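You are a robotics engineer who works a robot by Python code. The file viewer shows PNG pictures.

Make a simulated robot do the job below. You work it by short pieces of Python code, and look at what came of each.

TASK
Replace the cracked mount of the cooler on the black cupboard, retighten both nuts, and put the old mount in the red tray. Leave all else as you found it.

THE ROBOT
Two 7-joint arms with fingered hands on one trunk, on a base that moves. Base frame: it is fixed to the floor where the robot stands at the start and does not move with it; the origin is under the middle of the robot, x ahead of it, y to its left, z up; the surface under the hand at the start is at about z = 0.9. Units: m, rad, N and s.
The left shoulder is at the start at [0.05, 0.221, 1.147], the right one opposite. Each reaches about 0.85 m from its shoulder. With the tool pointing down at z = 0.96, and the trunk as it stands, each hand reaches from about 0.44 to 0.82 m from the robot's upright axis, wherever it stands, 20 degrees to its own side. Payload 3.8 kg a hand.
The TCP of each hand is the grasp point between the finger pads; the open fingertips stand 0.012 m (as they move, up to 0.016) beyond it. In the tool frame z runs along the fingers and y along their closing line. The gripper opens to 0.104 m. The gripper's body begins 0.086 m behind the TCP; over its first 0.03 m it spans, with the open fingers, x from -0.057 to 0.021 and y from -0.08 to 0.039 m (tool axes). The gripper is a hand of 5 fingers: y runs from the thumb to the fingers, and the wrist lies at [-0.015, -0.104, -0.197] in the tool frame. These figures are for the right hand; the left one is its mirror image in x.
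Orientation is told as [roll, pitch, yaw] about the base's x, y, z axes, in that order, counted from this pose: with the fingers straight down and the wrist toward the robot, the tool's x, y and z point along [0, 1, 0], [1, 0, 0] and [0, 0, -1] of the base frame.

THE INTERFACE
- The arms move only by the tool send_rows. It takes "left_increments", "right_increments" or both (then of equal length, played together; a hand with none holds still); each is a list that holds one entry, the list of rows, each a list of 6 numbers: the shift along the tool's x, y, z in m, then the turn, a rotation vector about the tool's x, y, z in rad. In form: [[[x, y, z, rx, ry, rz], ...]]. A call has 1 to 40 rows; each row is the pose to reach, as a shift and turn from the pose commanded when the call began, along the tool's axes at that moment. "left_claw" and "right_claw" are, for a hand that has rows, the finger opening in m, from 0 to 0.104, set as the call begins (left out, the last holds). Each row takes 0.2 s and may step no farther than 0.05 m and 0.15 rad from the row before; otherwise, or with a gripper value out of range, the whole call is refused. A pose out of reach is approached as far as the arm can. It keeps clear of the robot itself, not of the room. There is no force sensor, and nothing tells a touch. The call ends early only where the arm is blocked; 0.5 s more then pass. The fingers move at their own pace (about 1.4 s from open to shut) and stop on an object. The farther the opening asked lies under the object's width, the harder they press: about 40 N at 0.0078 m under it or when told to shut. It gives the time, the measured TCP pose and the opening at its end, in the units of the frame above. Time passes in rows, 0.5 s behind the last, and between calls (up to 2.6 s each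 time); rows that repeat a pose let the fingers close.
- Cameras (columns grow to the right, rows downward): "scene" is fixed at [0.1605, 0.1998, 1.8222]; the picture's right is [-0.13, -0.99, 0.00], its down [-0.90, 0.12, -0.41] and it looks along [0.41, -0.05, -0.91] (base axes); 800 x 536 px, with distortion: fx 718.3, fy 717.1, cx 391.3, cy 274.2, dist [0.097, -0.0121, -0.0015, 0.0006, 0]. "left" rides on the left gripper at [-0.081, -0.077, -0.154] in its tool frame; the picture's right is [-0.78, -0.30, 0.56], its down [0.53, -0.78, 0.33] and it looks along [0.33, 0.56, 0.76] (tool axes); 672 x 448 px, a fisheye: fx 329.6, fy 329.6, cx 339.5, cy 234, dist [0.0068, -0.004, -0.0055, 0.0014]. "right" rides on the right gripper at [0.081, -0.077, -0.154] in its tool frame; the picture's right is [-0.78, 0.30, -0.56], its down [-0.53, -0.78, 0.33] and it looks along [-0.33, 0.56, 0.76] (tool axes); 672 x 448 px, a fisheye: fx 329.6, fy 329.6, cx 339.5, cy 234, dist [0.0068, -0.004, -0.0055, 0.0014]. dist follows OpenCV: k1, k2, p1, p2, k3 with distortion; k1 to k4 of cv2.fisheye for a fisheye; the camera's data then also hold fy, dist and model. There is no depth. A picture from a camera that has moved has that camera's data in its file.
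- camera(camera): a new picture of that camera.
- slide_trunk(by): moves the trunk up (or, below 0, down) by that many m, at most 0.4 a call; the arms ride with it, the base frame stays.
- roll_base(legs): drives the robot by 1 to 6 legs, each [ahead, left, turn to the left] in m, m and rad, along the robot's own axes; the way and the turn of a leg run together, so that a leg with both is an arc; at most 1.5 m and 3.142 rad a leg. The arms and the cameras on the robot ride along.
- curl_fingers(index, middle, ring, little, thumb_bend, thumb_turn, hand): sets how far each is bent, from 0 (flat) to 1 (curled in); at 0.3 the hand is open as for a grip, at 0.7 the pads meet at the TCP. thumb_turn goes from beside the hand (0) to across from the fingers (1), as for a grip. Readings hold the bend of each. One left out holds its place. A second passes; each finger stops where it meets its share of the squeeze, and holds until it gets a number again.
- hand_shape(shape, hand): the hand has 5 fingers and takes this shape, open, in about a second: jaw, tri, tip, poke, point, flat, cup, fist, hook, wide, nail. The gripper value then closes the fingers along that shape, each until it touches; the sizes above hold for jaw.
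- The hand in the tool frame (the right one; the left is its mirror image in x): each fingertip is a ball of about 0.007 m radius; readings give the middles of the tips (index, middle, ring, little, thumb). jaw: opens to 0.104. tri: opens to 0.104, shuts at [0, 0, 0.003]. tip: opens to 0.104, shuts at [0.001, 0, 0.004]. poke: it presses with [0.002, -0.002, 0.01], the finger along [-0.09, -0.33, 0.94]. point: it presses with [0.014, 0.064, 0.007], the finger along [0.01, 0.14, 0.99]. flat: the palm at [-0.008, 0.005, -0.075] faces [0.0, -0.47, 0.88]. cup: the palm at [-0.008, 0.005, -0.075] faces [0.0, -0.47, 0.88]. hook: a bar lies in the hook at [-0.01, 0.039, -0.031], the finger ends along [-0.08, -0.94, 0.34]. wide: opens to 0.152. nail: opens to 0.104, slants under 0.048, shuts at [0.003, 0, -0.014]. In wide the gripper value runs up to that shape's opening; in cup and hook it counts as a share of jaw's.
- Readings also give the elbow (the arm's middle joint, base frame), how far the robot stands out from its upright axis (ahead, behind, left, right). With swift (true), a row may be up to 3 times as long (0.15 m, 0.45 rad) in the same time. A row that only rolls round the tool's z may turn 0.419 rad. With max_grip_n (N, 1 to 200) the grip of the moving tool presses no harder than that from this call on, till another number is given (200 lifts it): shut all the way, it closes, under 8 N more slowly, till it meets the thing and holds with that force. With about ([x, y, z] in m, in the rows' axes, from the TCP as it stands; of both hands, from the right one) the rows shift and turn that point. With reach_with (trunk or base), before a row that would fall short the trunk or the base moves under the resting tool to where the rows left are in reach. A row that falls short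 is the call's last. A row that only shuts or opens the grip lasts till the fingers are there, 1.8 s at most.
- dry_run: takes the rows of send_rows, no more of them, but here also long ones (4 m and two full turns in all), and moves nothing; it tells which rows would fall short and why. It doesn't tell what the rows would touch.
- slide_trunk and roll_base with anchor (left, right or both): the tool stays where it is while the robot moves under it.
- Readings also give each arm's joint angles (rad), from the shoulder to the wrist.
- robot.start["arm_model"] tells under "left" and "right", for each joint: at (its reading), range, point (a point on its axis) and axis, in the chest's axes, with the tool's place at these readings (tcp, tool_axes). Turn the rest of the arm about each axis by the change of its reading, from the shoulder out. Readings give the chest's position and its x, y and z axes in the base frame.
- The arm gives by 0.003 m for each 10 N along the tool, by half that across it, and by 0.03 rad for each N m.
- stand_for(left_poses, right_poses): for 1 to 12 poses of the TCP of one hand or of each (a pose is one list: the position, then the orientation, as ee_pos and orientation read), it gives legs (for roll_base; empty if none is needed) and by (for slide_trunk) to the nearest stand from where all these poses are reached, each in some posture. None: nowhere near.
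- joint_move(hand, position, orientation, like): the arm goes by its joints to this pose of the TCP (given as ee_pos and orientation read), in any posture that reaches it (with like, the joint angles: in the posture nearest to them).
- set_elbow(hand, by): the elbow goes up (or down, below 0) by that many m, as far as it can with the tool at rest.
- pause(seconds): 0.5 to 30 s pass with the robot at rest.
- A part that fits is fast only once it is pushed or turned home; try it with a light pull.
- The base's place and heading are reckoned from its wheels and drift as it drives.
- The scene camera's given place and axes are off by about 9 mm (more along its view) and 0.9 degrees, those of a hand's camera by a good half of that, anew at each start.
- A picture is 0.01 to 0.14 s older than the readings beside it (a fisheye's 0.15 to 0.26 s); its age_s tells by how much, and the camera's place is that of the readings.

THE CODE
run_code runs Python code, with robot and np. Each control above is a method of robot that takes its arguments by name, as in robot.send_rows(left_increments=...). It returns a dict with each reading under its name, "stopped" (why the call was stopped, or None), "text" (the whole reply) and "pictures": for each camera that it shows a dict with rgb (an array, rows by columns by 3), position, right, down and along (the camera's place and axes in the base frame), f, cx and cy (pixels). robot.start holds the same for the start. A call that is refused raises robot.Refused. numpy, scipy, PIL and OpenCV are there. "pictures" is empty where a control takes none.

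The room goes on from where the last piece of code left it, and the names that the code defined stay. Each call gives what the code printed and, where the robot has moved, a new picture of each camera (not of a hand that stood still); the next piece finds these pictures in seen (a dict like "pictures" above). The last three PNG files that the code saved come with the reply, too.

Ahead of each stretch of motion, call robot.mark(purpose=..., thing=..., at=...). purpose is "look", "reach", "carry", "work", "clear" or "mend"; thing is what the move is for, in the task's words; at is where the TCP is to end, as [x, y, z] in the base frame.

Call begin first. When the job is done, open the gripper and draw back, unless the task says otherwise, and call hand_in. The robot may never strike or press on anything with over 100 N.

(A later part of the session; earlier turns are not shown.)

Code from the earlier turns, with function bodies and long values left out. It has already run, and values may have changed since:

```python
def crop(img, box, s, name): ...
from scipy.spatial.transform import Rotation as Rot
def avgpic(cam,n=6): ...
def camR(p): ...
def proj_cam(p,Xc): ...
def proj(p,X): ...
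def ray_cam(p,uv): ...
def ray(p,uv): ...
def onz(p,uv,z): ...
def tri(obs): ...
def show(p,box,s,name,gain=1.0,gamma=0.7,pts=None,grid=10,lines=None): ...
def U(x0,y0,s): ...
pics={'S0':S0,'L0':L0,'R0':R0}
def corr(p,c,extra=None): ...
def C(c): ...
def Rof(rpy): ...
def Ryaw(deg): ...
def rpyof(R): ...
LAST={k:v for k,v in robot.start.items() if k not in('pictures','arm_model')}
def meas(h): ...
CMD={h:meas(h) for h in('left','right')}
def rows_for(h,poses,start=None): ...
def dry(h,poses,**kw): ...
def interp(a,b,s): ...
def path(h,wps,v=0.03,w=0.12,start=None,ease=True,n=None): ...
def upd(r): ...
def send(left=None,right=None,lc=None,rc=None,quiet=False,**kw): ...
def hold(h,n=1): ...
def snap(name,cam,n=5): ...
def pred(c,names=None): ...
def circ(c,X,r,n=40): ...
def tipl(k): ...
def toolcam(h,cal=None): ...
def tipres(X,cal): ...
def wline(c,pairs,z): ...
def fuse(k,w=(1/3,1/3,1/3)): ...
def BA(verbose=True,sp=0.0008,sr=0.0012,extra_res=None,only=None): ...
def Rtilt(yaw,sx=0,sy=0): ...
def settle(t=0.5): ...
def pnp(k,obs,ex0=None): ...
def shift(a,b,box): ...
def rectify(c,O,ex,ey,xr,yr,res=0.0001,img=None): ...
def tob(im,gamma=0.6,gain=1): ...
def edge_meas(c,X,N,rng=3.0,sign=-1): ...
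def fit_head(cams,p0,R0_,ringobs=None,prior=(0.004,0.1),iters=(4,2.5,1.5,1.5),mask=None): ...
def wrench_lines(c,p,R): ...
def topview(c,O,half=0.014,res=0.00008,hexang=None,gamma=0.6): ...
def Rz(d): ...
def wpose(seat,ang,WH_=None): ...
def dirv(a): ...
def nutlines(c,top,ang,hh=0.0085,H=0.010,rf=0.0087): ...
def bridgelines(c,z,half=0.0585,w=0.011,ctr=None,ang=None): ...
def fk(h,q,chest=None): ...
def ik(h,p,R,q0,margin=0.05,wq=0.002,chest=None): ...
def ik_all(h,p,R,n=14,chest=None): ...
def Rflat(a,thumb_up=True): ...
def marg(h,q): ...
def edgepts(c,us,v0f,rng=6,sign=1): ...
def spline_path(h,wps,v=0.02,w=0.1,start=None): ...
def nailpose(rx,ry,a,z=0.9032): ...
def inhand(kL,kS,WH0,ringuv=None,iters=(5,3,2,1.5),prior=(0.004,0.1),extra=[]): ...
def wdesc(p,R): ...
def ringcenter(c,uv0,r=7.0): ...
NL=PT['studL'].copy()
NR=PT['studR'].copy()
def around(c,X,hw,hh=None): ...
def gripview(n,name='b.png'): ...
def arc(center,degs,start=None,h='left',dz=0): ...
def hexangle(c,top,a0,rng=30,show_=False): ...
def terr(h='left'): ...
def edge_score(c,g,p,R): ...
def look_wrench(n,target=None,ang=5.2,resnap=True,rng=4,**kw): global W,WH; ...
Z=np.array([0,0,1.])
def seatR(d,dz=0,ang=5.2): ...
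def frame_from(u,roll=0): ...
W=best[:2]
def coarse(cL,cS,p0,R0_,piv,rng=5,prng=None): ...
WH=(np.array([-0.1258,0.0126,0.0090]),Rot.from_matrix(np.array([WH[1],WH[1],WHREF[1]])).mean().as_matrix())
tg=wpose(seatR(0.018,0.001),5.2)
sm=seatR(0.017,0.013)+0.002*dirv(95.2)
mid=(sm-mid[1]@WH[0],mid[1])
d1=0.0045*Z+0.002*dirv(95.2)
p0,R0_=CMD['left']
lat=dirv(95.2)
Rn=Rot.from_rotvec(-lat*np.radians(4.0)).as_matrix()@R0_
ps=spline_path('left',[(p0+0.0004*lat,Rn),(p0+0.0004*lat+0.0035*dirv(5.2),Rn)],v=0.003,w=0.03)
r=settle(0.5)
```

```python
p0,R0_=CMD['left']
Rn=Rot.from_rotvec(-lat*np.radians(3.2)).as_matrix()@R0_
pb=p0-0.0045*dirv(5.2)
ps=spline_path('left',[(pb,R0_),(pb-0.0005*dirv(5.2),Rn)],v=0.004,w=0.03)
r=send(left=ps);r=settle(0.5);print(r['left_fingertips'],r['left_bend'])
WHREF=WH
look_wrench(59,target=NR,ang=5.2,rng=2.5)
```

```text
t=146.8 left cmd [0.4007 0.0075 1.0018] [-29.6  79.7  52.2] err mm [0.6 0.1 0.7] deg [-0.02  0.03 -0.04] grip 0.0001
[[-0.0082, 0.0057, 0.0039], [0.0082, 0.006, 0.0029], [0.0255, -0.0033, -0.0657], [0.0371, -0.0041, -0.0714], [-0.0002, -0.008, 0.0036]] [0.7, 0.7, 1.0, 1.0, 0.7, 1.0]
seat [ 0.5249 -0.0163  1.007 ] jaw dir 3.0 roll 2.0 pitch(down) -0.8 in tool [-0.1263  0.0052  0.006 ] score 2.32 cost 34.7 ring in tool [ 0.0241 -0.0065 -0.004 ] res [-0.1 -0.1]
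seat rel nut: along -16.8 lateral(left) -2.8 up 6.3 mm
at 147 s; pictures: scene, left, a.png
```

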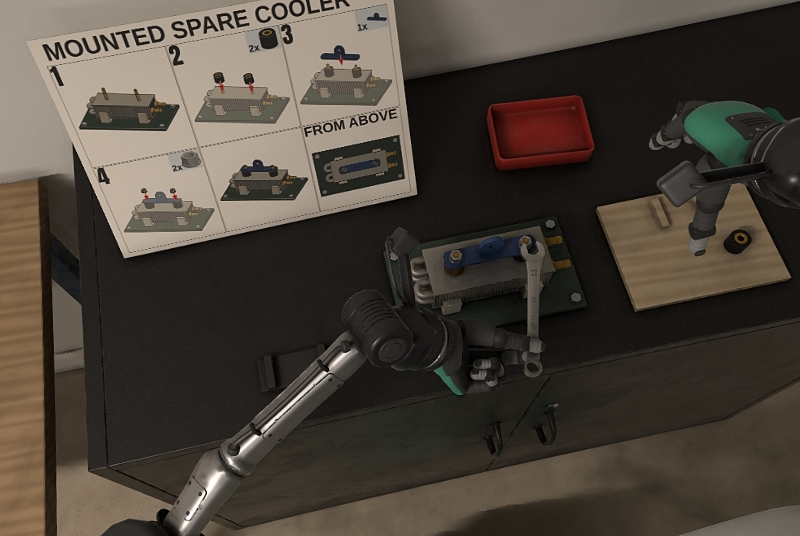

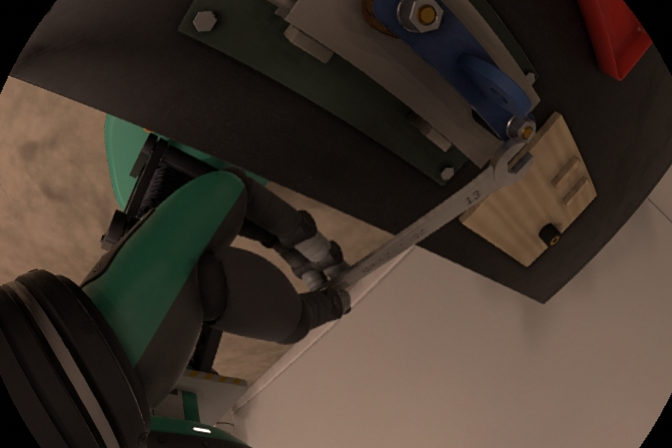

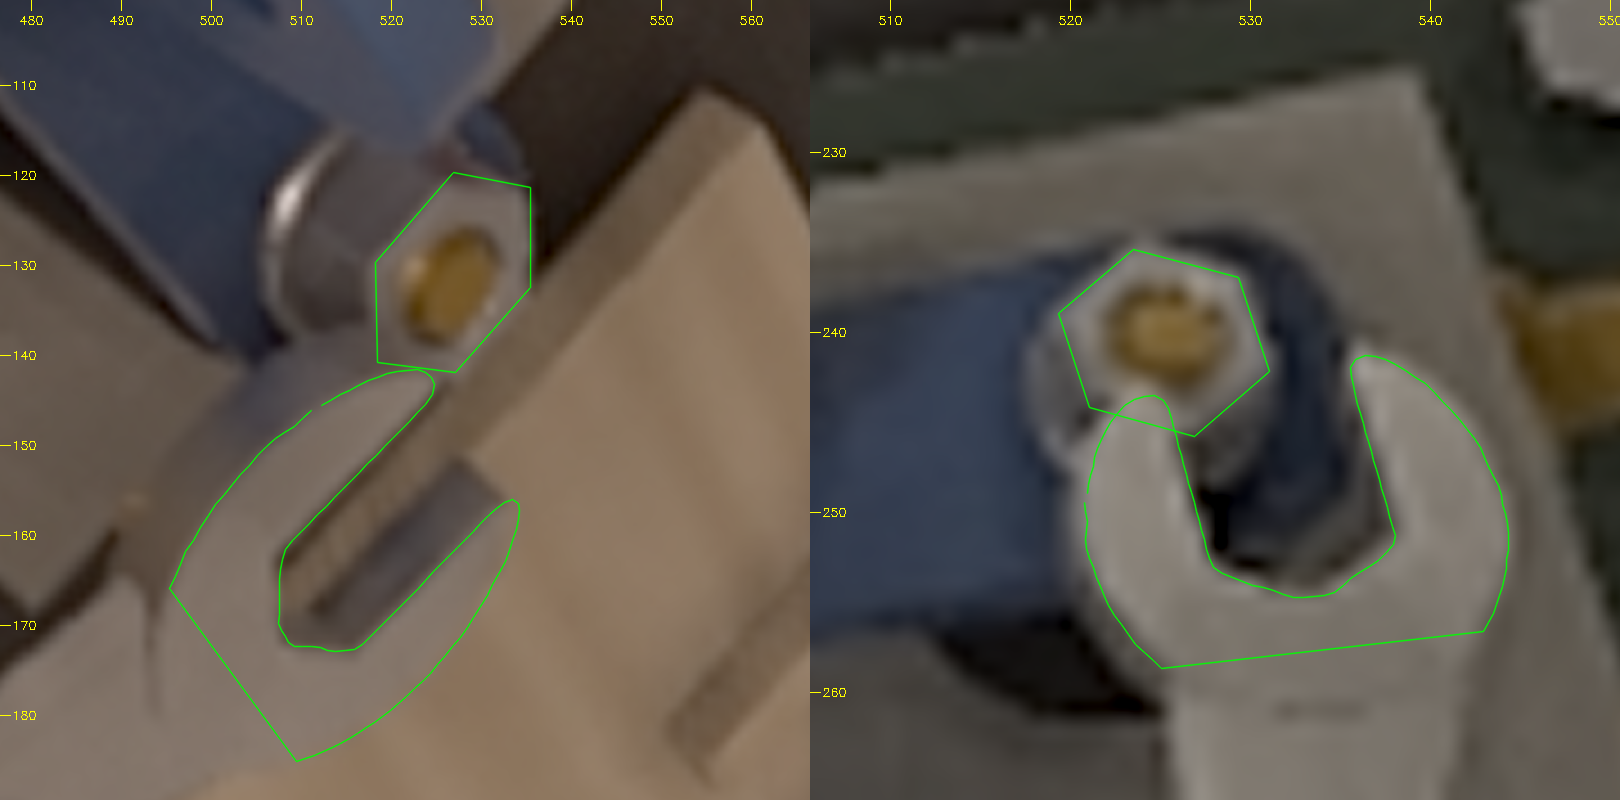

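```python
def shift_to(along,lat_,up,ang,target,yaw=True):
    "translate the hand (and yaw it about the seat) so that the seat is at the given offsets"
    p0,R0_=CMD['left'];s=W[0];jd=np.degrees(np.arctan2(W[1][1,0],W[1][0,0]))
    Q=Rz(((ang-jd+180)%360-180) if yaw else 0)
    sn=target+along*dirv(ang)+lat_*dirv(ang+90)+up*Z
    return sn+Q@(p0-s),Q@R0_
ps=spline_path('left',[shift_to(-0.0168,0,0.0006,4.8,NR),shift_to(-0.0105,0,0.0003,4.8,NR)],v=0.003,w=0.02)
r=send(left=ps);r=settle(0.5);print(r['left_fingertips'],r['left_bend'])
WHREF=WH
look_wrench(60,target=NR,ang=5.2,rng=2.5)
```

```text
t=149.4 left cmd [0.406  0.0071 0.9959] [-29.6  79.7  54. ] err mm [0.5 1.  0.2] deg [ 0.01 -0.03  0.1 ] grip 0.0001
[[-0.0082, 0.0057, 0.0039], [0.0091, 0.0051, 0.0036], [0.0255, -0.0033, -0.0657], [0.0371, -0.0041, -0.0714], [-0.0002, -0.008, 0.0036]] [0.7, 0.7, 1.0, 1.0, 0.7, 1.0]
seat [ 0.5311 -0.0131  1.0011] jaw dir 4.5 roll 1.9 pitch(down) -0.8 in tool [-0.1266  0.0051  0.0062] score 2.19 cost 31.8 ring in tool [ 0.0238 -0.0066 -0.0045] res [ 0.  -0.3]
seat rel nut: along -10.3 lateral(left) -0.2 up 0.4 mm
at 150 s; pictures: scene, left, a.png
```

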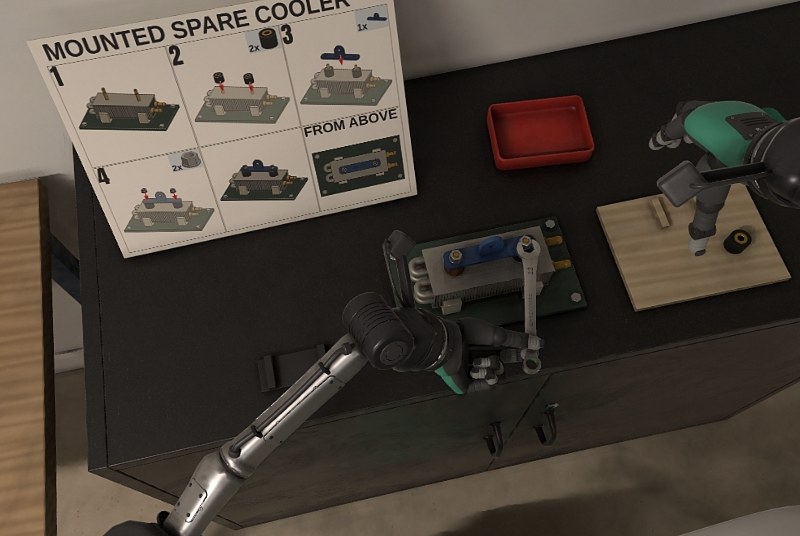

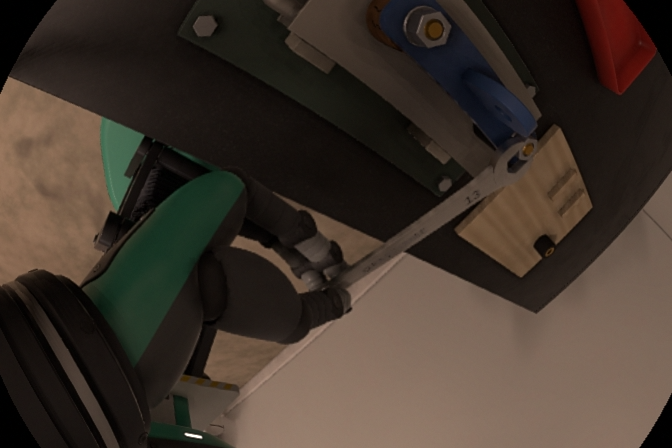

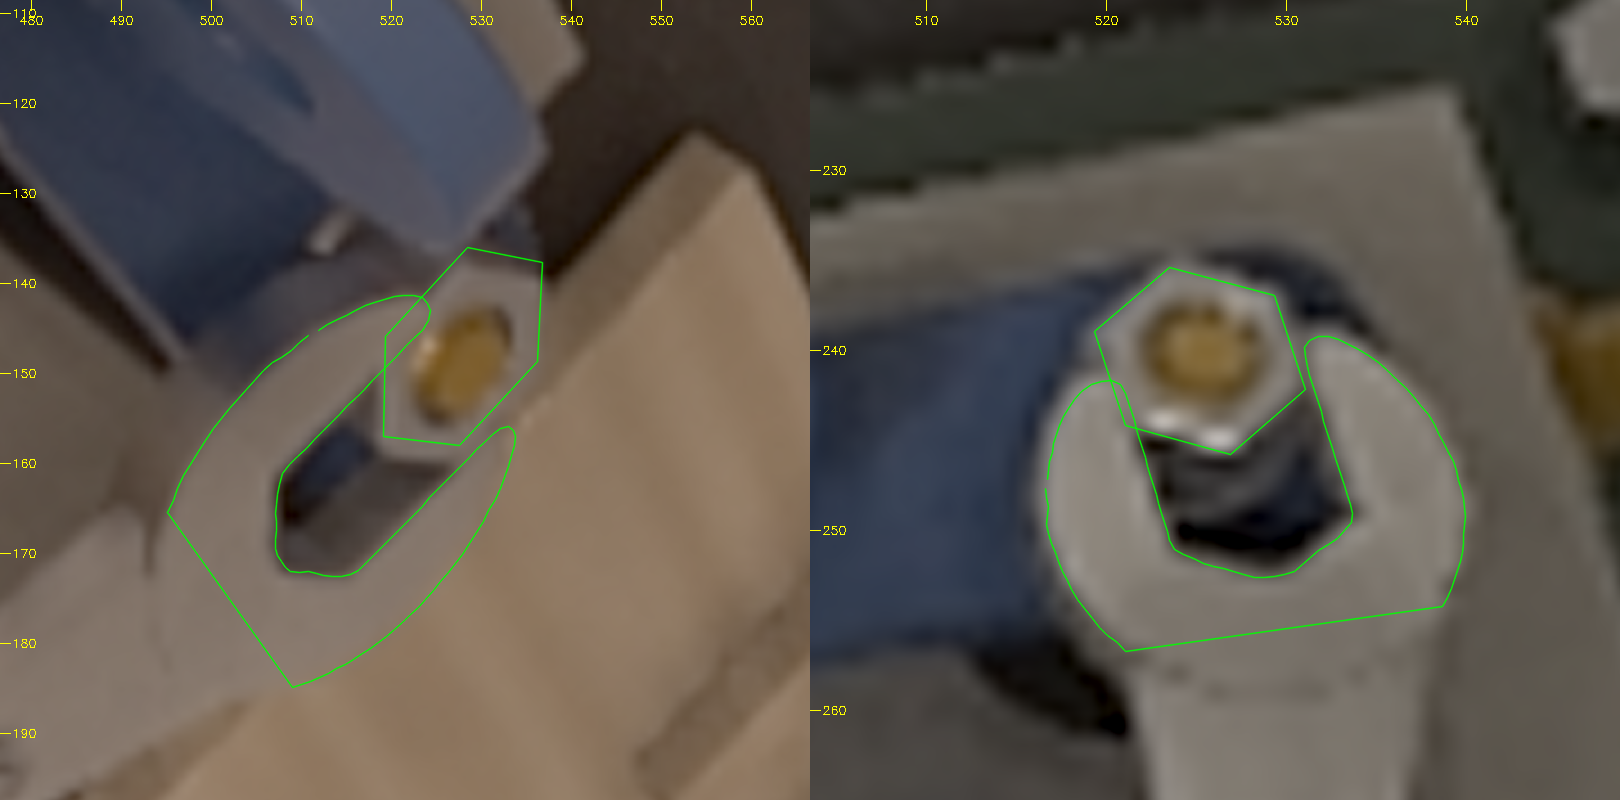

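```python
pe=shift_to(-0.0006,0,-0.0015,5.2,NR)
ps=path('left',[pe],v=0.003)+arc(NR,[0.7,1.8,3,4.3,5.6,7,8],start=pe)
robot.mark(purpose='work',thing='right nut: loosen with the spanner',at=[float(x) for x in arc(NR,[22],start=pe)[0][0]])
r=send(left=ps);r=settle(0.5);print(r['left_fingertips'],r['left_bend'],terr())
WHREF=WH
look_wrench(61,target=NR,ang=12,rng=3.5);gripview(61)
print('hex',hexangle(C('S61'),NR-[0,0,0.0006],12))
```

```text
t=152.7 left cmd [ 0.4141 -0.011   0.994 ] [-29.6  79.7  62.7] err mm [0.7 0.3 0.5] deg [-0.06  0.08 -0.38] grip 0.0001
[[-0.0082, 0.0057, 0.0039], [0.0083, 0.0059, 0.0037], [0.0255, -0.0033, -0.0657], [0.0371, -0.0041, -0.0714], [0.0, -0.0069, 0.003]] [0.7, 0.7, 1.0, 1.0, 0.7, 1.0] [-0.9 -0.5 -0.6]
seat [ 0.5403 -0.0126  0.9998] jaw dir 13.2 roll 0.2 pitch(down) -1.5 in tool [-0.1261  0.0044  0.0067] score 1.89 cost 44.6 ring in tool [ 0.0244 -0.0055 -0.004 ] res [ 0.  -0.3]
seat rel nut: along -1.2 lateral(left) -0.5 up -0.9 mm
hex 9.0
at 153 s; pictures: scene, left, a.png, b.png
```

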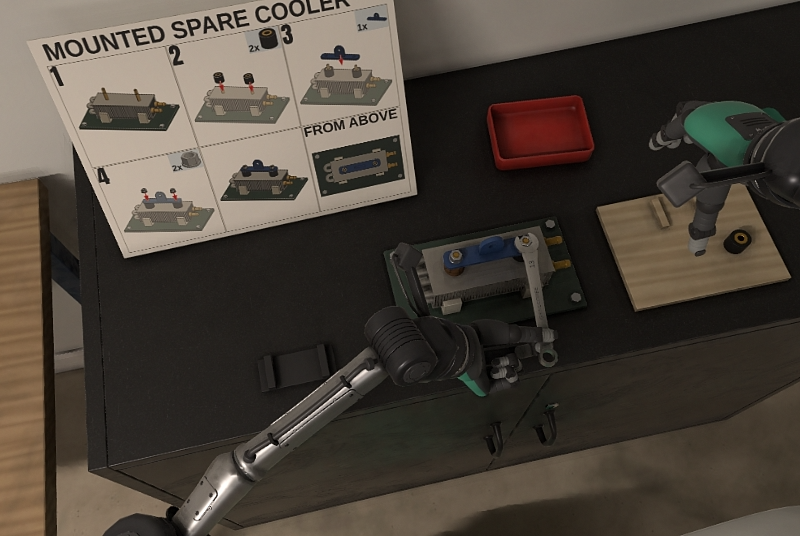

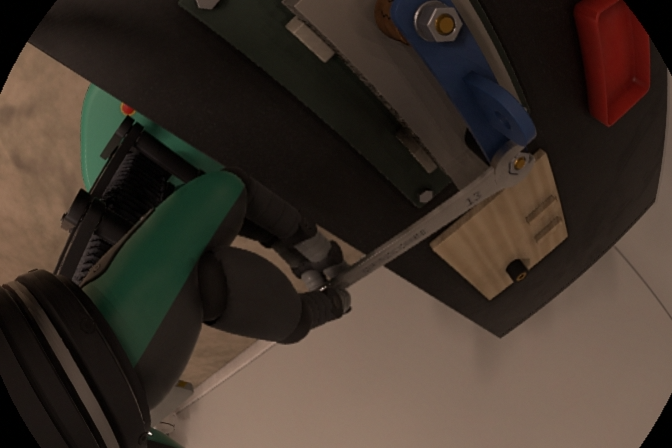

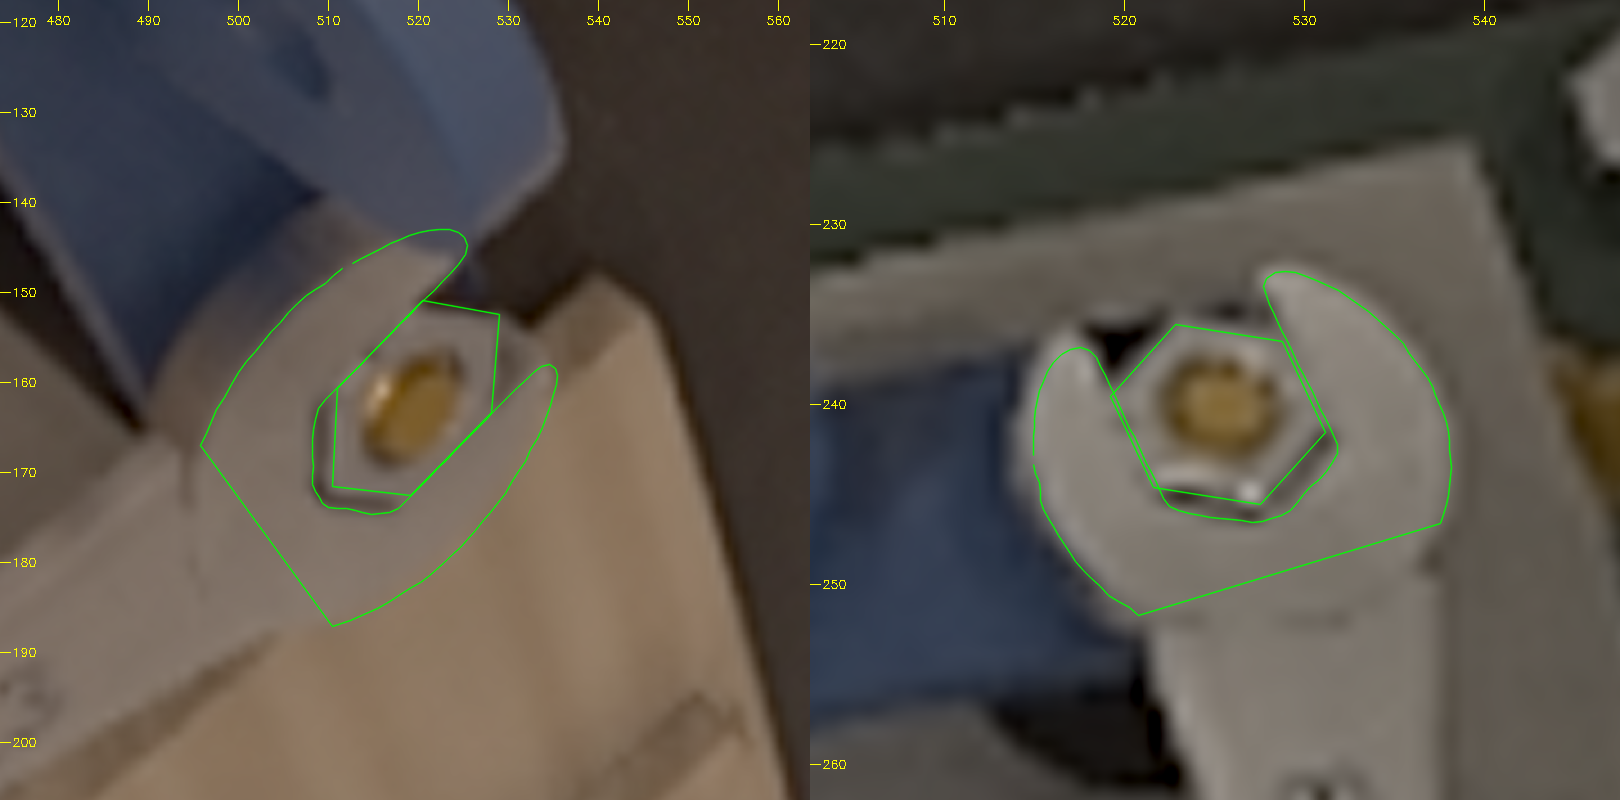

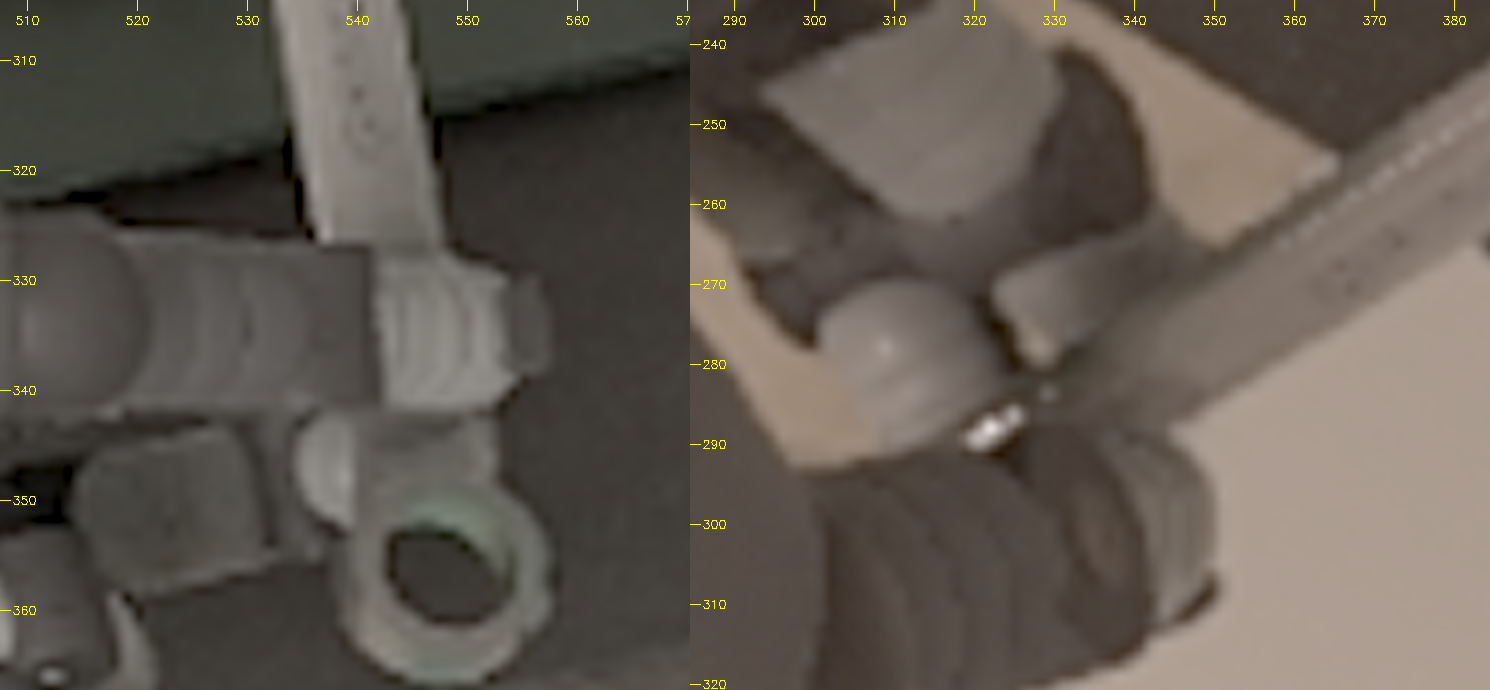

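```python
degs=list(np.arange(2,42,2.))
print(dry('left',arc(NR,degs))['text'])
q=np.array(LAST['left_joint angles']);print(q,LAST['left_elbow'])
for d,(p,R) in zip(degs,arc(NR,degs)):
    q,e=ik('left',p,R,q);T=None
    if d%6==0: print(d,np.round(q,2),round(e,4))
```

```text
every row is in reach
left fingertips at the last pose, as now bent (base frame): [[0.452, -0.089, 0.989], [0.439, -0.1, 0.988], [0.381, -0.062, 1.007], [0.369, -0.066, 1.008], [0.446, -0.096, 1.001]]
[ 1.004  0.894 -0.874  2.196  1.541 -1.164  2.655] [0.217, 0.44, 1.0322]
6.0 [ 1.01  0.87 -0.91  2.25  1.4  -1.14  2.85] 0.0
12.0 [ 0.76  0.64 -0.68  2.29  1.13 -1.37  2.95] 0.0
18.0 [ 0.59  0.36 -0.56  2.31  0.85 -1.6   2.95] 0.0
24.0 [ 0.5   0.17 -0.55  2.32  0.62 -1.7   2.95] 0.0
30.0 [ 0.44  0.02 -0.58  2.3   0.39 -1.75  2.95] 0.0
36.0 [ 0.39 -0.1  -0.62  2.28  0.18 -1.77  2.95] 0.0
at 153 s; pictures: scene
```

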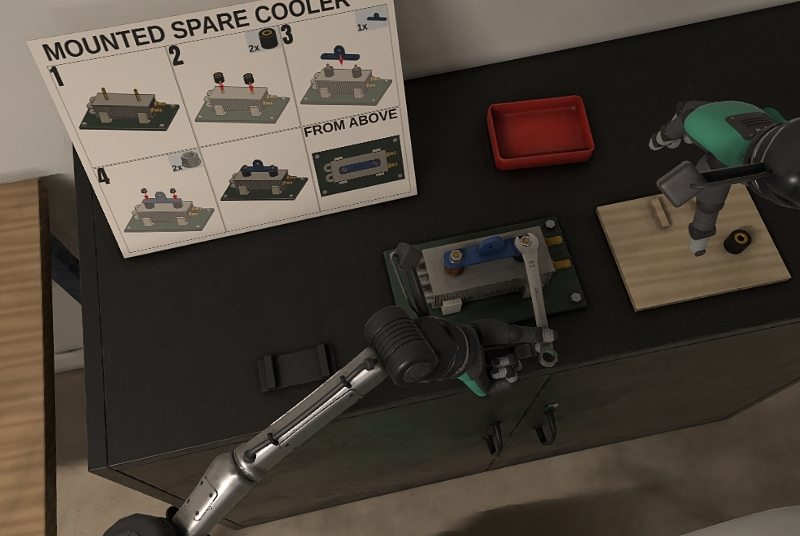

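```python
degs=[1,3,5,7,9,10.5,12,13.5,15,16.5,18,19,19.5]
r=send(left=arc(NR,degs));r=settle(0.5);print(r['left_fingertips'],r['left_bend'],terr(),r['left_joint angles'],r['left_elbow'])
WHREF=WH
look_wrench(62,target=NR,ang=29,rng=3);gripview(62)
print('hex',hexangle(C('S62'),NR-[0,0,0.0006],29))
```

```text
t=156.1 left cmd [ 0.4211 -0.0536  0.994 ] [-29.6  79.7  82.2] err mm [-0.4  0.6 -0.1] deg [ 0.17 -0.22  0.09] grip 0.0001
[[-0.0083, 0.0075, 0.0039], [0.0083, 0.0059, 0.0037], [0.0255, -0.0033, -0.0657], [0.0371, -0.0041, -0.0714], [0.0, -0.0069, 0.003]] [0.69, 0.7, 1.0, 1.0, 0.7, 1.0] [-0.  -0.1 -0.5] [0.616, 0.382, -0.6, 2.316, 0.838, -1.574, 3.009] [0.1985, 0.3134, 0.915]
seat [ 0.5405 -0.0137  0.999 ] jaw dir 32.7 roll 0.2 pitch(down) -1.4 in tool [-0.1257  0.005   0.0074] score 2.44 cost 67.9 ring in tool [ 0.0248 -0.005  -0.0031] res [ 0.  -0.1]
seat rel nut: along -1.6 lateral(left) -1.1 up -1.7 mm
hex 34.0
at 157 s; pictures: scene, left, a.png, b.png
```

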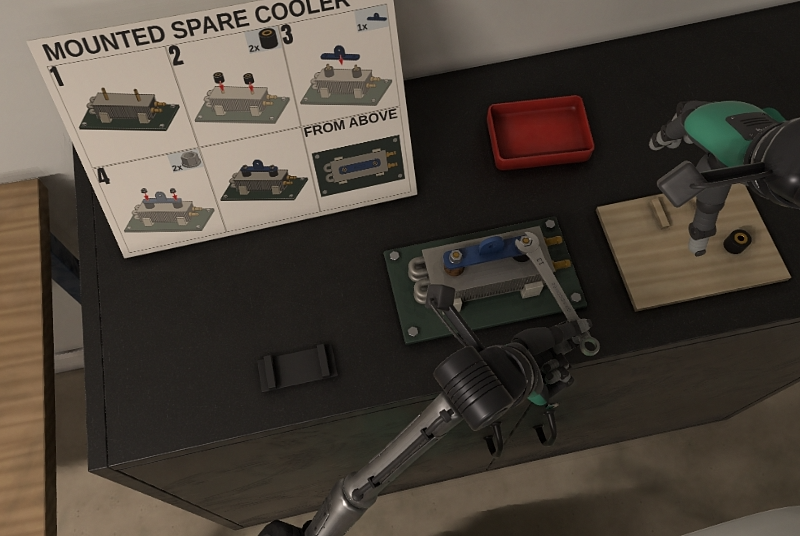

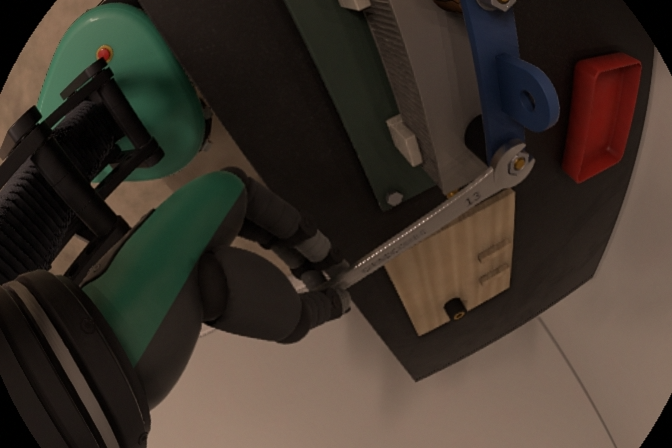

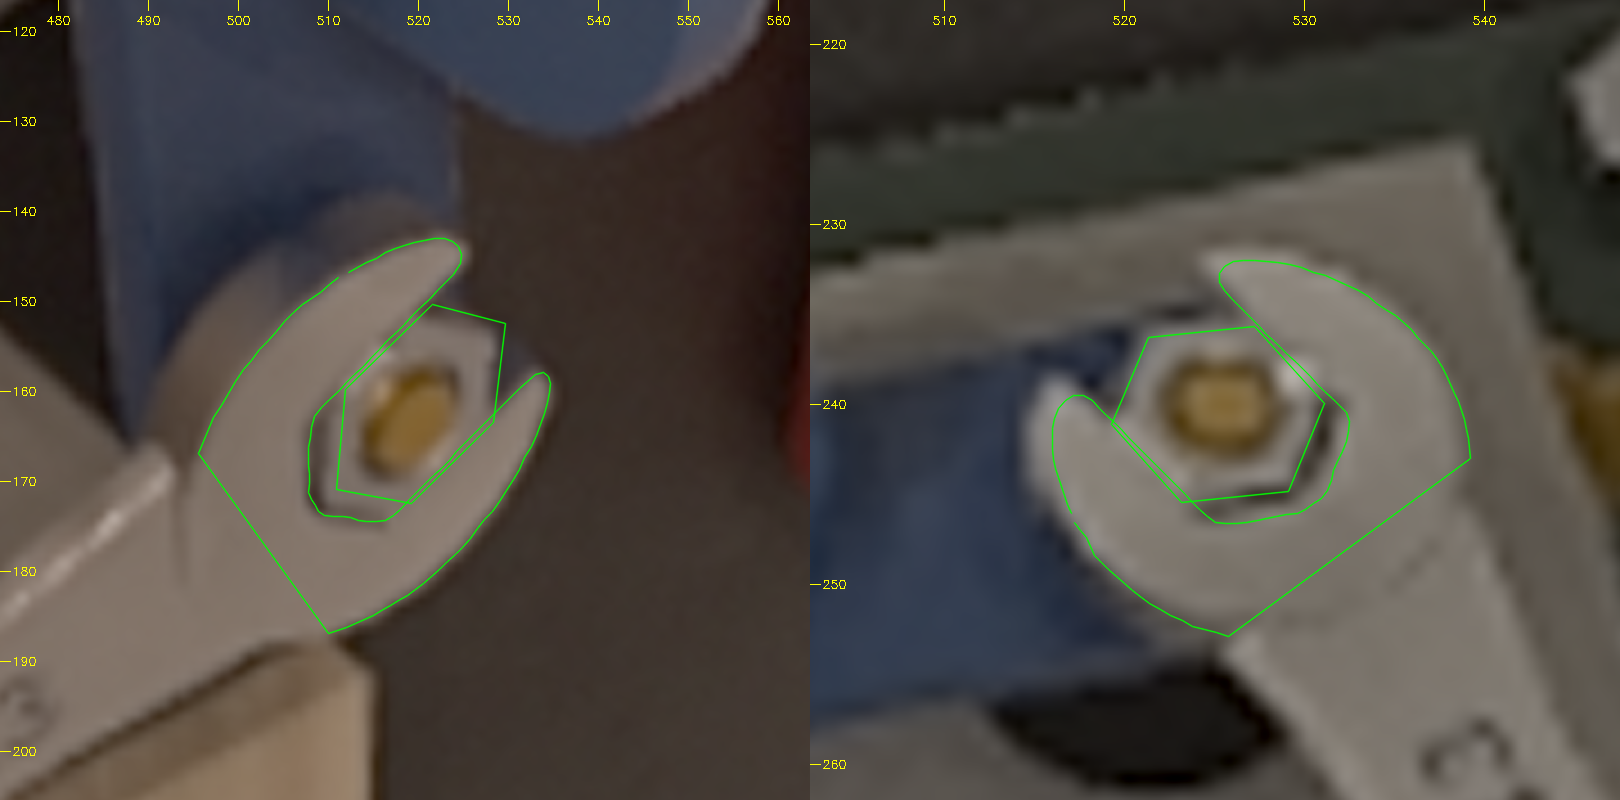

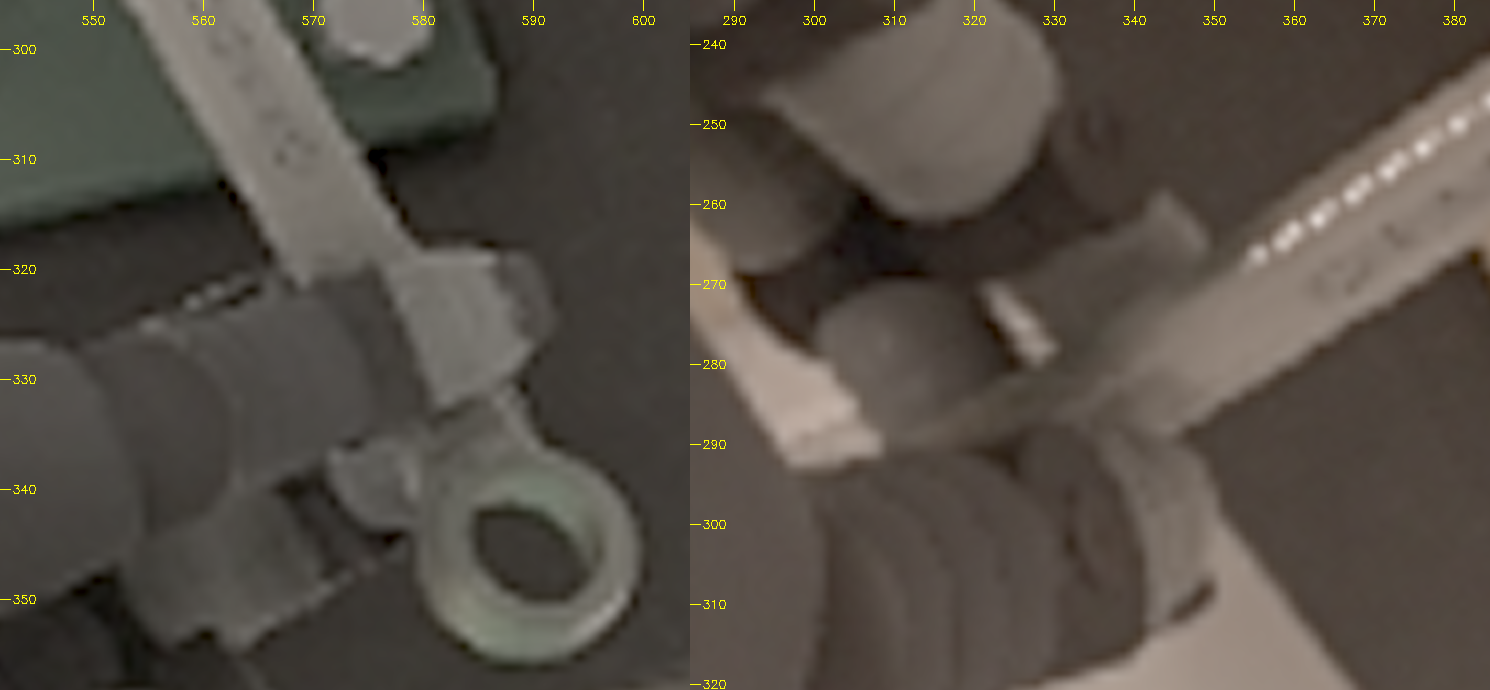

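```python
def camat(h,p,R,ref):
    c=dict(C(ref));p0,R0_=pics[ref]['cmd'];Q=R@R0_.T
    c['position']=p+Q@(np.array(c['position'])-p0)
    for k in('right','down','along'): c[k]=Q@np.array(c[k])
    return c
print([k for k in C('L62').keys()])
q=np.array(LAST['left_joint angles'])
for tcp,ang in(((0.385,0.17,0.985),22),((0.39,0.16,0.98),28),((0.40,0.17,0.975),15)):
    _,R=wpose(np.zeros(3),ang);p=np.array(tcp);c=camat('left',p,R,'L62')
    print(tcp,ang,'cam',np.round(c['position'],3),'seat',np.round(p+R@WH[0],3),np.round(proj(c,np.array([NL,NR,NL+0.05*Z,[0.53,-0.32,0.93],[0.68,-0.1,0.92],[0.52,-0.2,0.912]]))).tolist(),np.round(ik('left',p,R,np.array([0.88,1.126,-0.784,2.424,1.435,-1.052,2.8]))[0],2))
```

```text
['position', 'right', 'down', 'along', 'f', 'cx', 'cy', 'fy', 'dist', 'model', 'age_s', 'rgb', 'f32', 'reading', 'cmd', 'meas', 'tips', 'rawpos', 'rawR']
(0.385, 0.17, 0.985) 22 cam [0.435 0.32  1.097] seat [0.51  0.187 0.987] [[554.0, 260.0], [552.0, 299.0], [590.0, 309.0], [511.0, 336.0], [588.0, 228.0], [500.0, 308.0]] [ 0.01  0.92  0.28  2.31  1.66 -1.49  2.34]
(0.39, 0.16, 0.98) 28 cam [0.424 0.314 1.092] seat [0.512 0.19  0.982] [[543.0, 277.0], [536.0, 317.0], [578.0, 327.0], [487.0, 352.0], [572.0, 249.0], [479.0, 324.0]] [-0.03  0.91  0.27  2.38  1.57 -1.41  2.46]
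(0.4, 0.17, 0.975) 15 cam [0.468 0.312 1.087] seat [0.526 0.172 0.977] [[559.0, 262.0], [564.0, 296.0], [598.0, 315.0], [533.0, 325.0], [603.0, 212.0], [518.0, 300.0]] [ 0.83  1.56 -0.81  2.18  2.15 -1.    2.  ]
at 157 s; pictures: none, as the robot has not moved
```

```python
r=robot.hand_shape(shape='tip',hand='right');upd(r);print(r['right_fingertips'],r['right_bend'])
p0,R0_=CMD['left']
a1=arc(NR,[-0.8])[0]
w1=(a1[0]-0.024*dirv(32)+0.0015*Z,a1[1])
PARK=(np.array([0.385,0.17,0.985]),wpose(np.zeros(3),22)[1])
psL=[a1]+path('left',[w1],v=0.005,start=a1)
psL2=spline_path('left',[wpose(np.array([0.497,-0.012,1.006]),29),wpose(np.array([0.495,0.09,1.006]),24),PARK],v=0.022,w=0.06,start=w1)
HOV=(np.r_[(NR+(0.017-0.032)*dirv(5.2))[:2],1.030],Ryaw(5.2))
psR=spline_path('right',[(np.array([0.50,-0.085,1.14]),Ryaw(2)),(HOV[0]+[0,-0.006,0.035],Ryaw(5)),HOV],v=0.022)
n=len(psL)+len(psL2);print(len(psL),len(psL2),len(psR))
psR=[CMD['right']]*(n+2-len(psR))+psR
print(dry('left',psL+psL2)['text']);print(dry('right',psR)['text'])
```

```text
[[0.002, 0.058, 0.0034], [-0.0092, -0.0041, -0.0421], [-0.0253, -0.0081, -0.0504], [-0.0372, -0.0085, -0.0558], [0.0004, -0.0592, 0.0015]] [0.31, 0.9, 0.92, 0.92, 0.3, 0.97]
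8 14 12
every row is in reach
left fingertips at the last pose, as now bent (base frame): [[0.394, 0.17, 0.979], [0.377, 0.166, 0.979], [0.348, 0.229, 0.999], [0.335, 0.232, 1.0], [0.386, 0.167, 0.993]]
every row is in reach
right fingertips at the last pose, as now bent (base frame): [[0.583, -0.008, 1.028], [0.522, -0.024, 1.073], [0.52, -0.04, 1.081], [0.52, -0.052, 1.087], [0.467, -0.02, 1.029]]
at 158 s; pictures: scene
```

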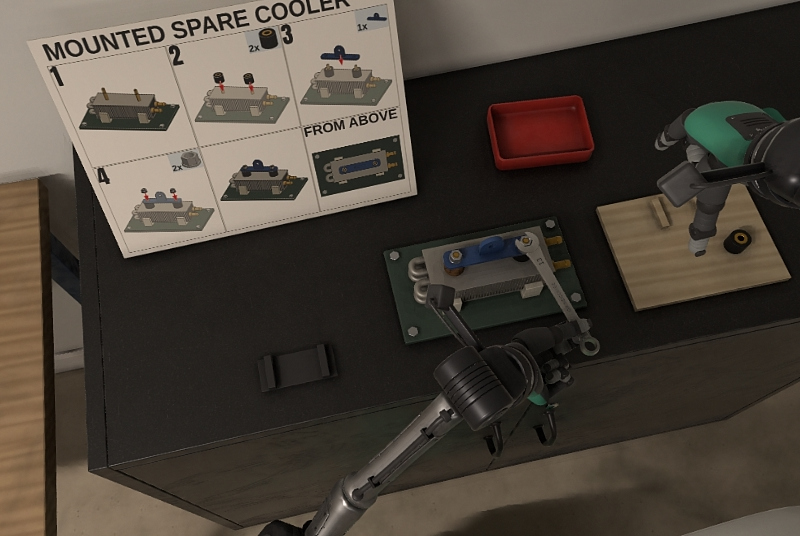

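```python
robot.mark(purpose='clear',thing='spanner off the right nut',at=[float(x) for x in w1[0]])
r=send(left=psL);print(r['left_fingertips'],terr())
WHREF=WH
look_wrench(63,target=NR,ang=32,rng=3)
print('hex',hexangle(C('S63'),NR-[0,0,0.0006],29),hexangle(C('L63'),NR-[0,0,0.0006],29))
```

```text
t=159.6 left cmd [ 0.4001 -0.0646  0.9955] [-29.6  79.7  81.4] err mm [-0.6  1.6  2.3] deg [ 0.01 -0.1   0.04] grip 0.0001
[[-0.0083, 0.0075, 0.0039], [0.0083, 0.0059, 0.0037], [0.0255, -0.0033, -0.0657], [0.0371, -0.0041, -0.0714], [0.0, -0.0069, 0.003]] [-0.2 -2.  -2.1]
seat [ 0.5198 -0.0246  1.0023] jaw dir 32.9 roll 1.5 pitch(down) -1.9 in tool [-0.1262  0.0036  0.0054] score 2.65 cost 36.6 ring in tool [ 0.0245 -0.0057 -0.0022] res [0.1 0.1]
seat rel nut: along -25.0 lateral(left) 0.7 up 1.5 mm
hex 37.0 22.0
at 160 s; pictures: scene, left, a.png
```

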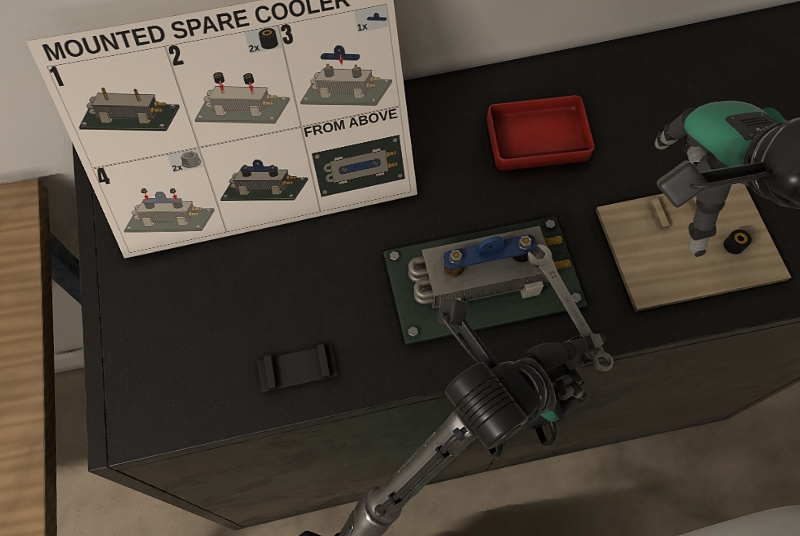

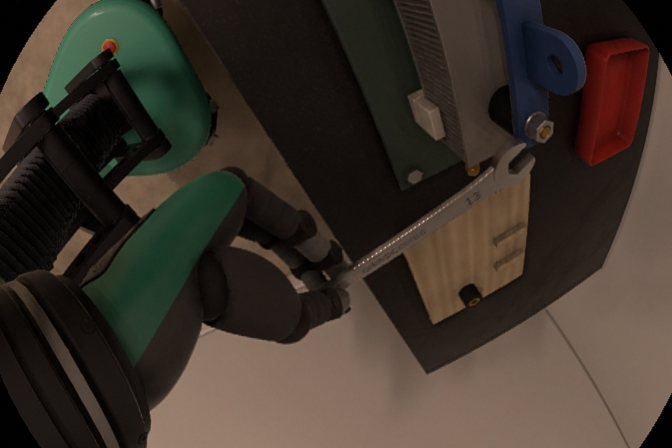

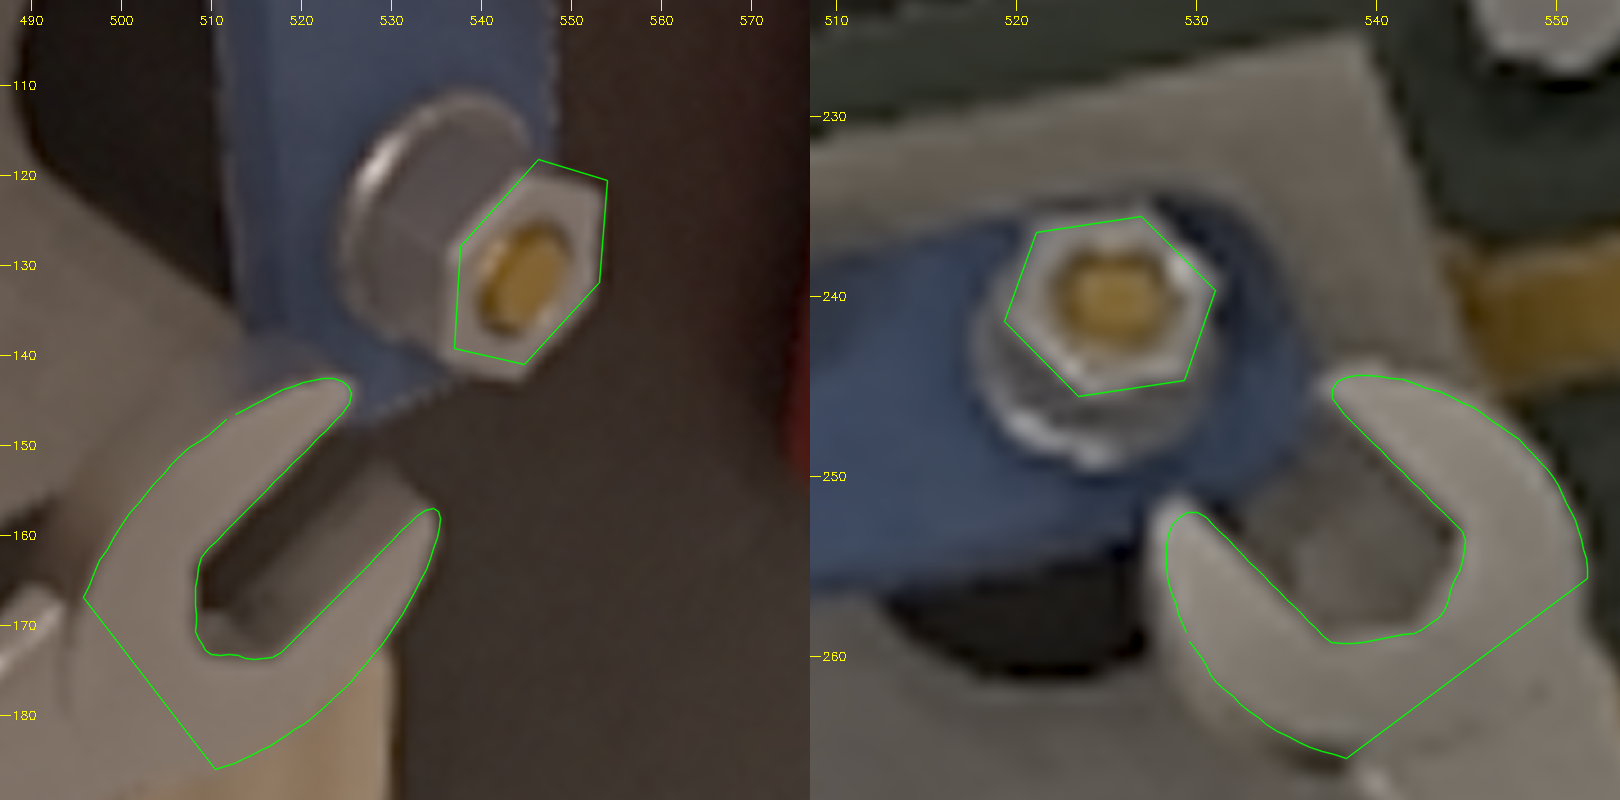

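```python
snap('R63','right',5);fuse('R63')
psR=spline_path('right',[(np.array([0.50,-0.085,1.14]),Ryaw(2)),(HOV[0]+[0,-0.006,0.035],Ryaw(5)),HOV],v=0.022)
psR=[CMD['right']]*(len(psL2)+3-len(psR))+psR
robot.mark(purpose='reach',thing='right nut (the spanner waits at the left)',at=[float(x) for x in HOV[0]])
r=send(left=psL2,right=psR,rc=0.05);r=settle(0.6)
print(r['left_fingertips'],r['left_joint angles'],r['left_elbow']);print(r['right_fingertips'],r['right_joint angles'])
def snapall(n):
    snap(f'L{n}','left',5);fuse(f'L{n}');snap(f'R{n}','right',5);fuse(f'R{n}');snap(f'S{n}','scene',5)
snapall(64)
show(C('L64'),(420,130,672,448),3.2,'a.png',gamma=0.6,grid=20)
show(C('R64'),(200,120,440,380),4,'b.png',gamma=0.6,grid=20)
```

```text
t=163.6 left cmd [0.385 0.17  0.985] [-22.4  80.4  78.6] err mm [0.9 2.  0. ] deg [ 0.01  0.07 -0.12] grip 0.0001
t=163.6 right cmd [ 0.5264 -0.0133  1.03  ] [0.  0.  5.2] err mm [-0.  -1.4 -0.2] deg [ 0.03  0.29 -0.1 ] grip 0.0486
[[-0.0083, 0.0075, 0.0039], [0.0083, 0.0059, 0.0037], [0.0255, -0.0033, -0.0657], [0.0371, -0.0041, -0.0714], [0.0, -0.0069, 0.003]] [0.098, 0.723, 0.279, 2.311, 1.56, -1.682, 2.351] [0.0688, 0.4205, 0.9314]
[[-0.0007, 0.0318, 0.0037], [-0.0091, -0.0041, -0.0466], [-0.0246, -0.0067, -0.055], [-0.0366, -0.0077, -0.0614], [0.0009, -0.0329, 0.0029]] [1.742, 0.529, -1.367, 1.841, -2.086, 1.539, -1.958]
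at 164 s; pictures: scene, right, left, a.png, b.png
```

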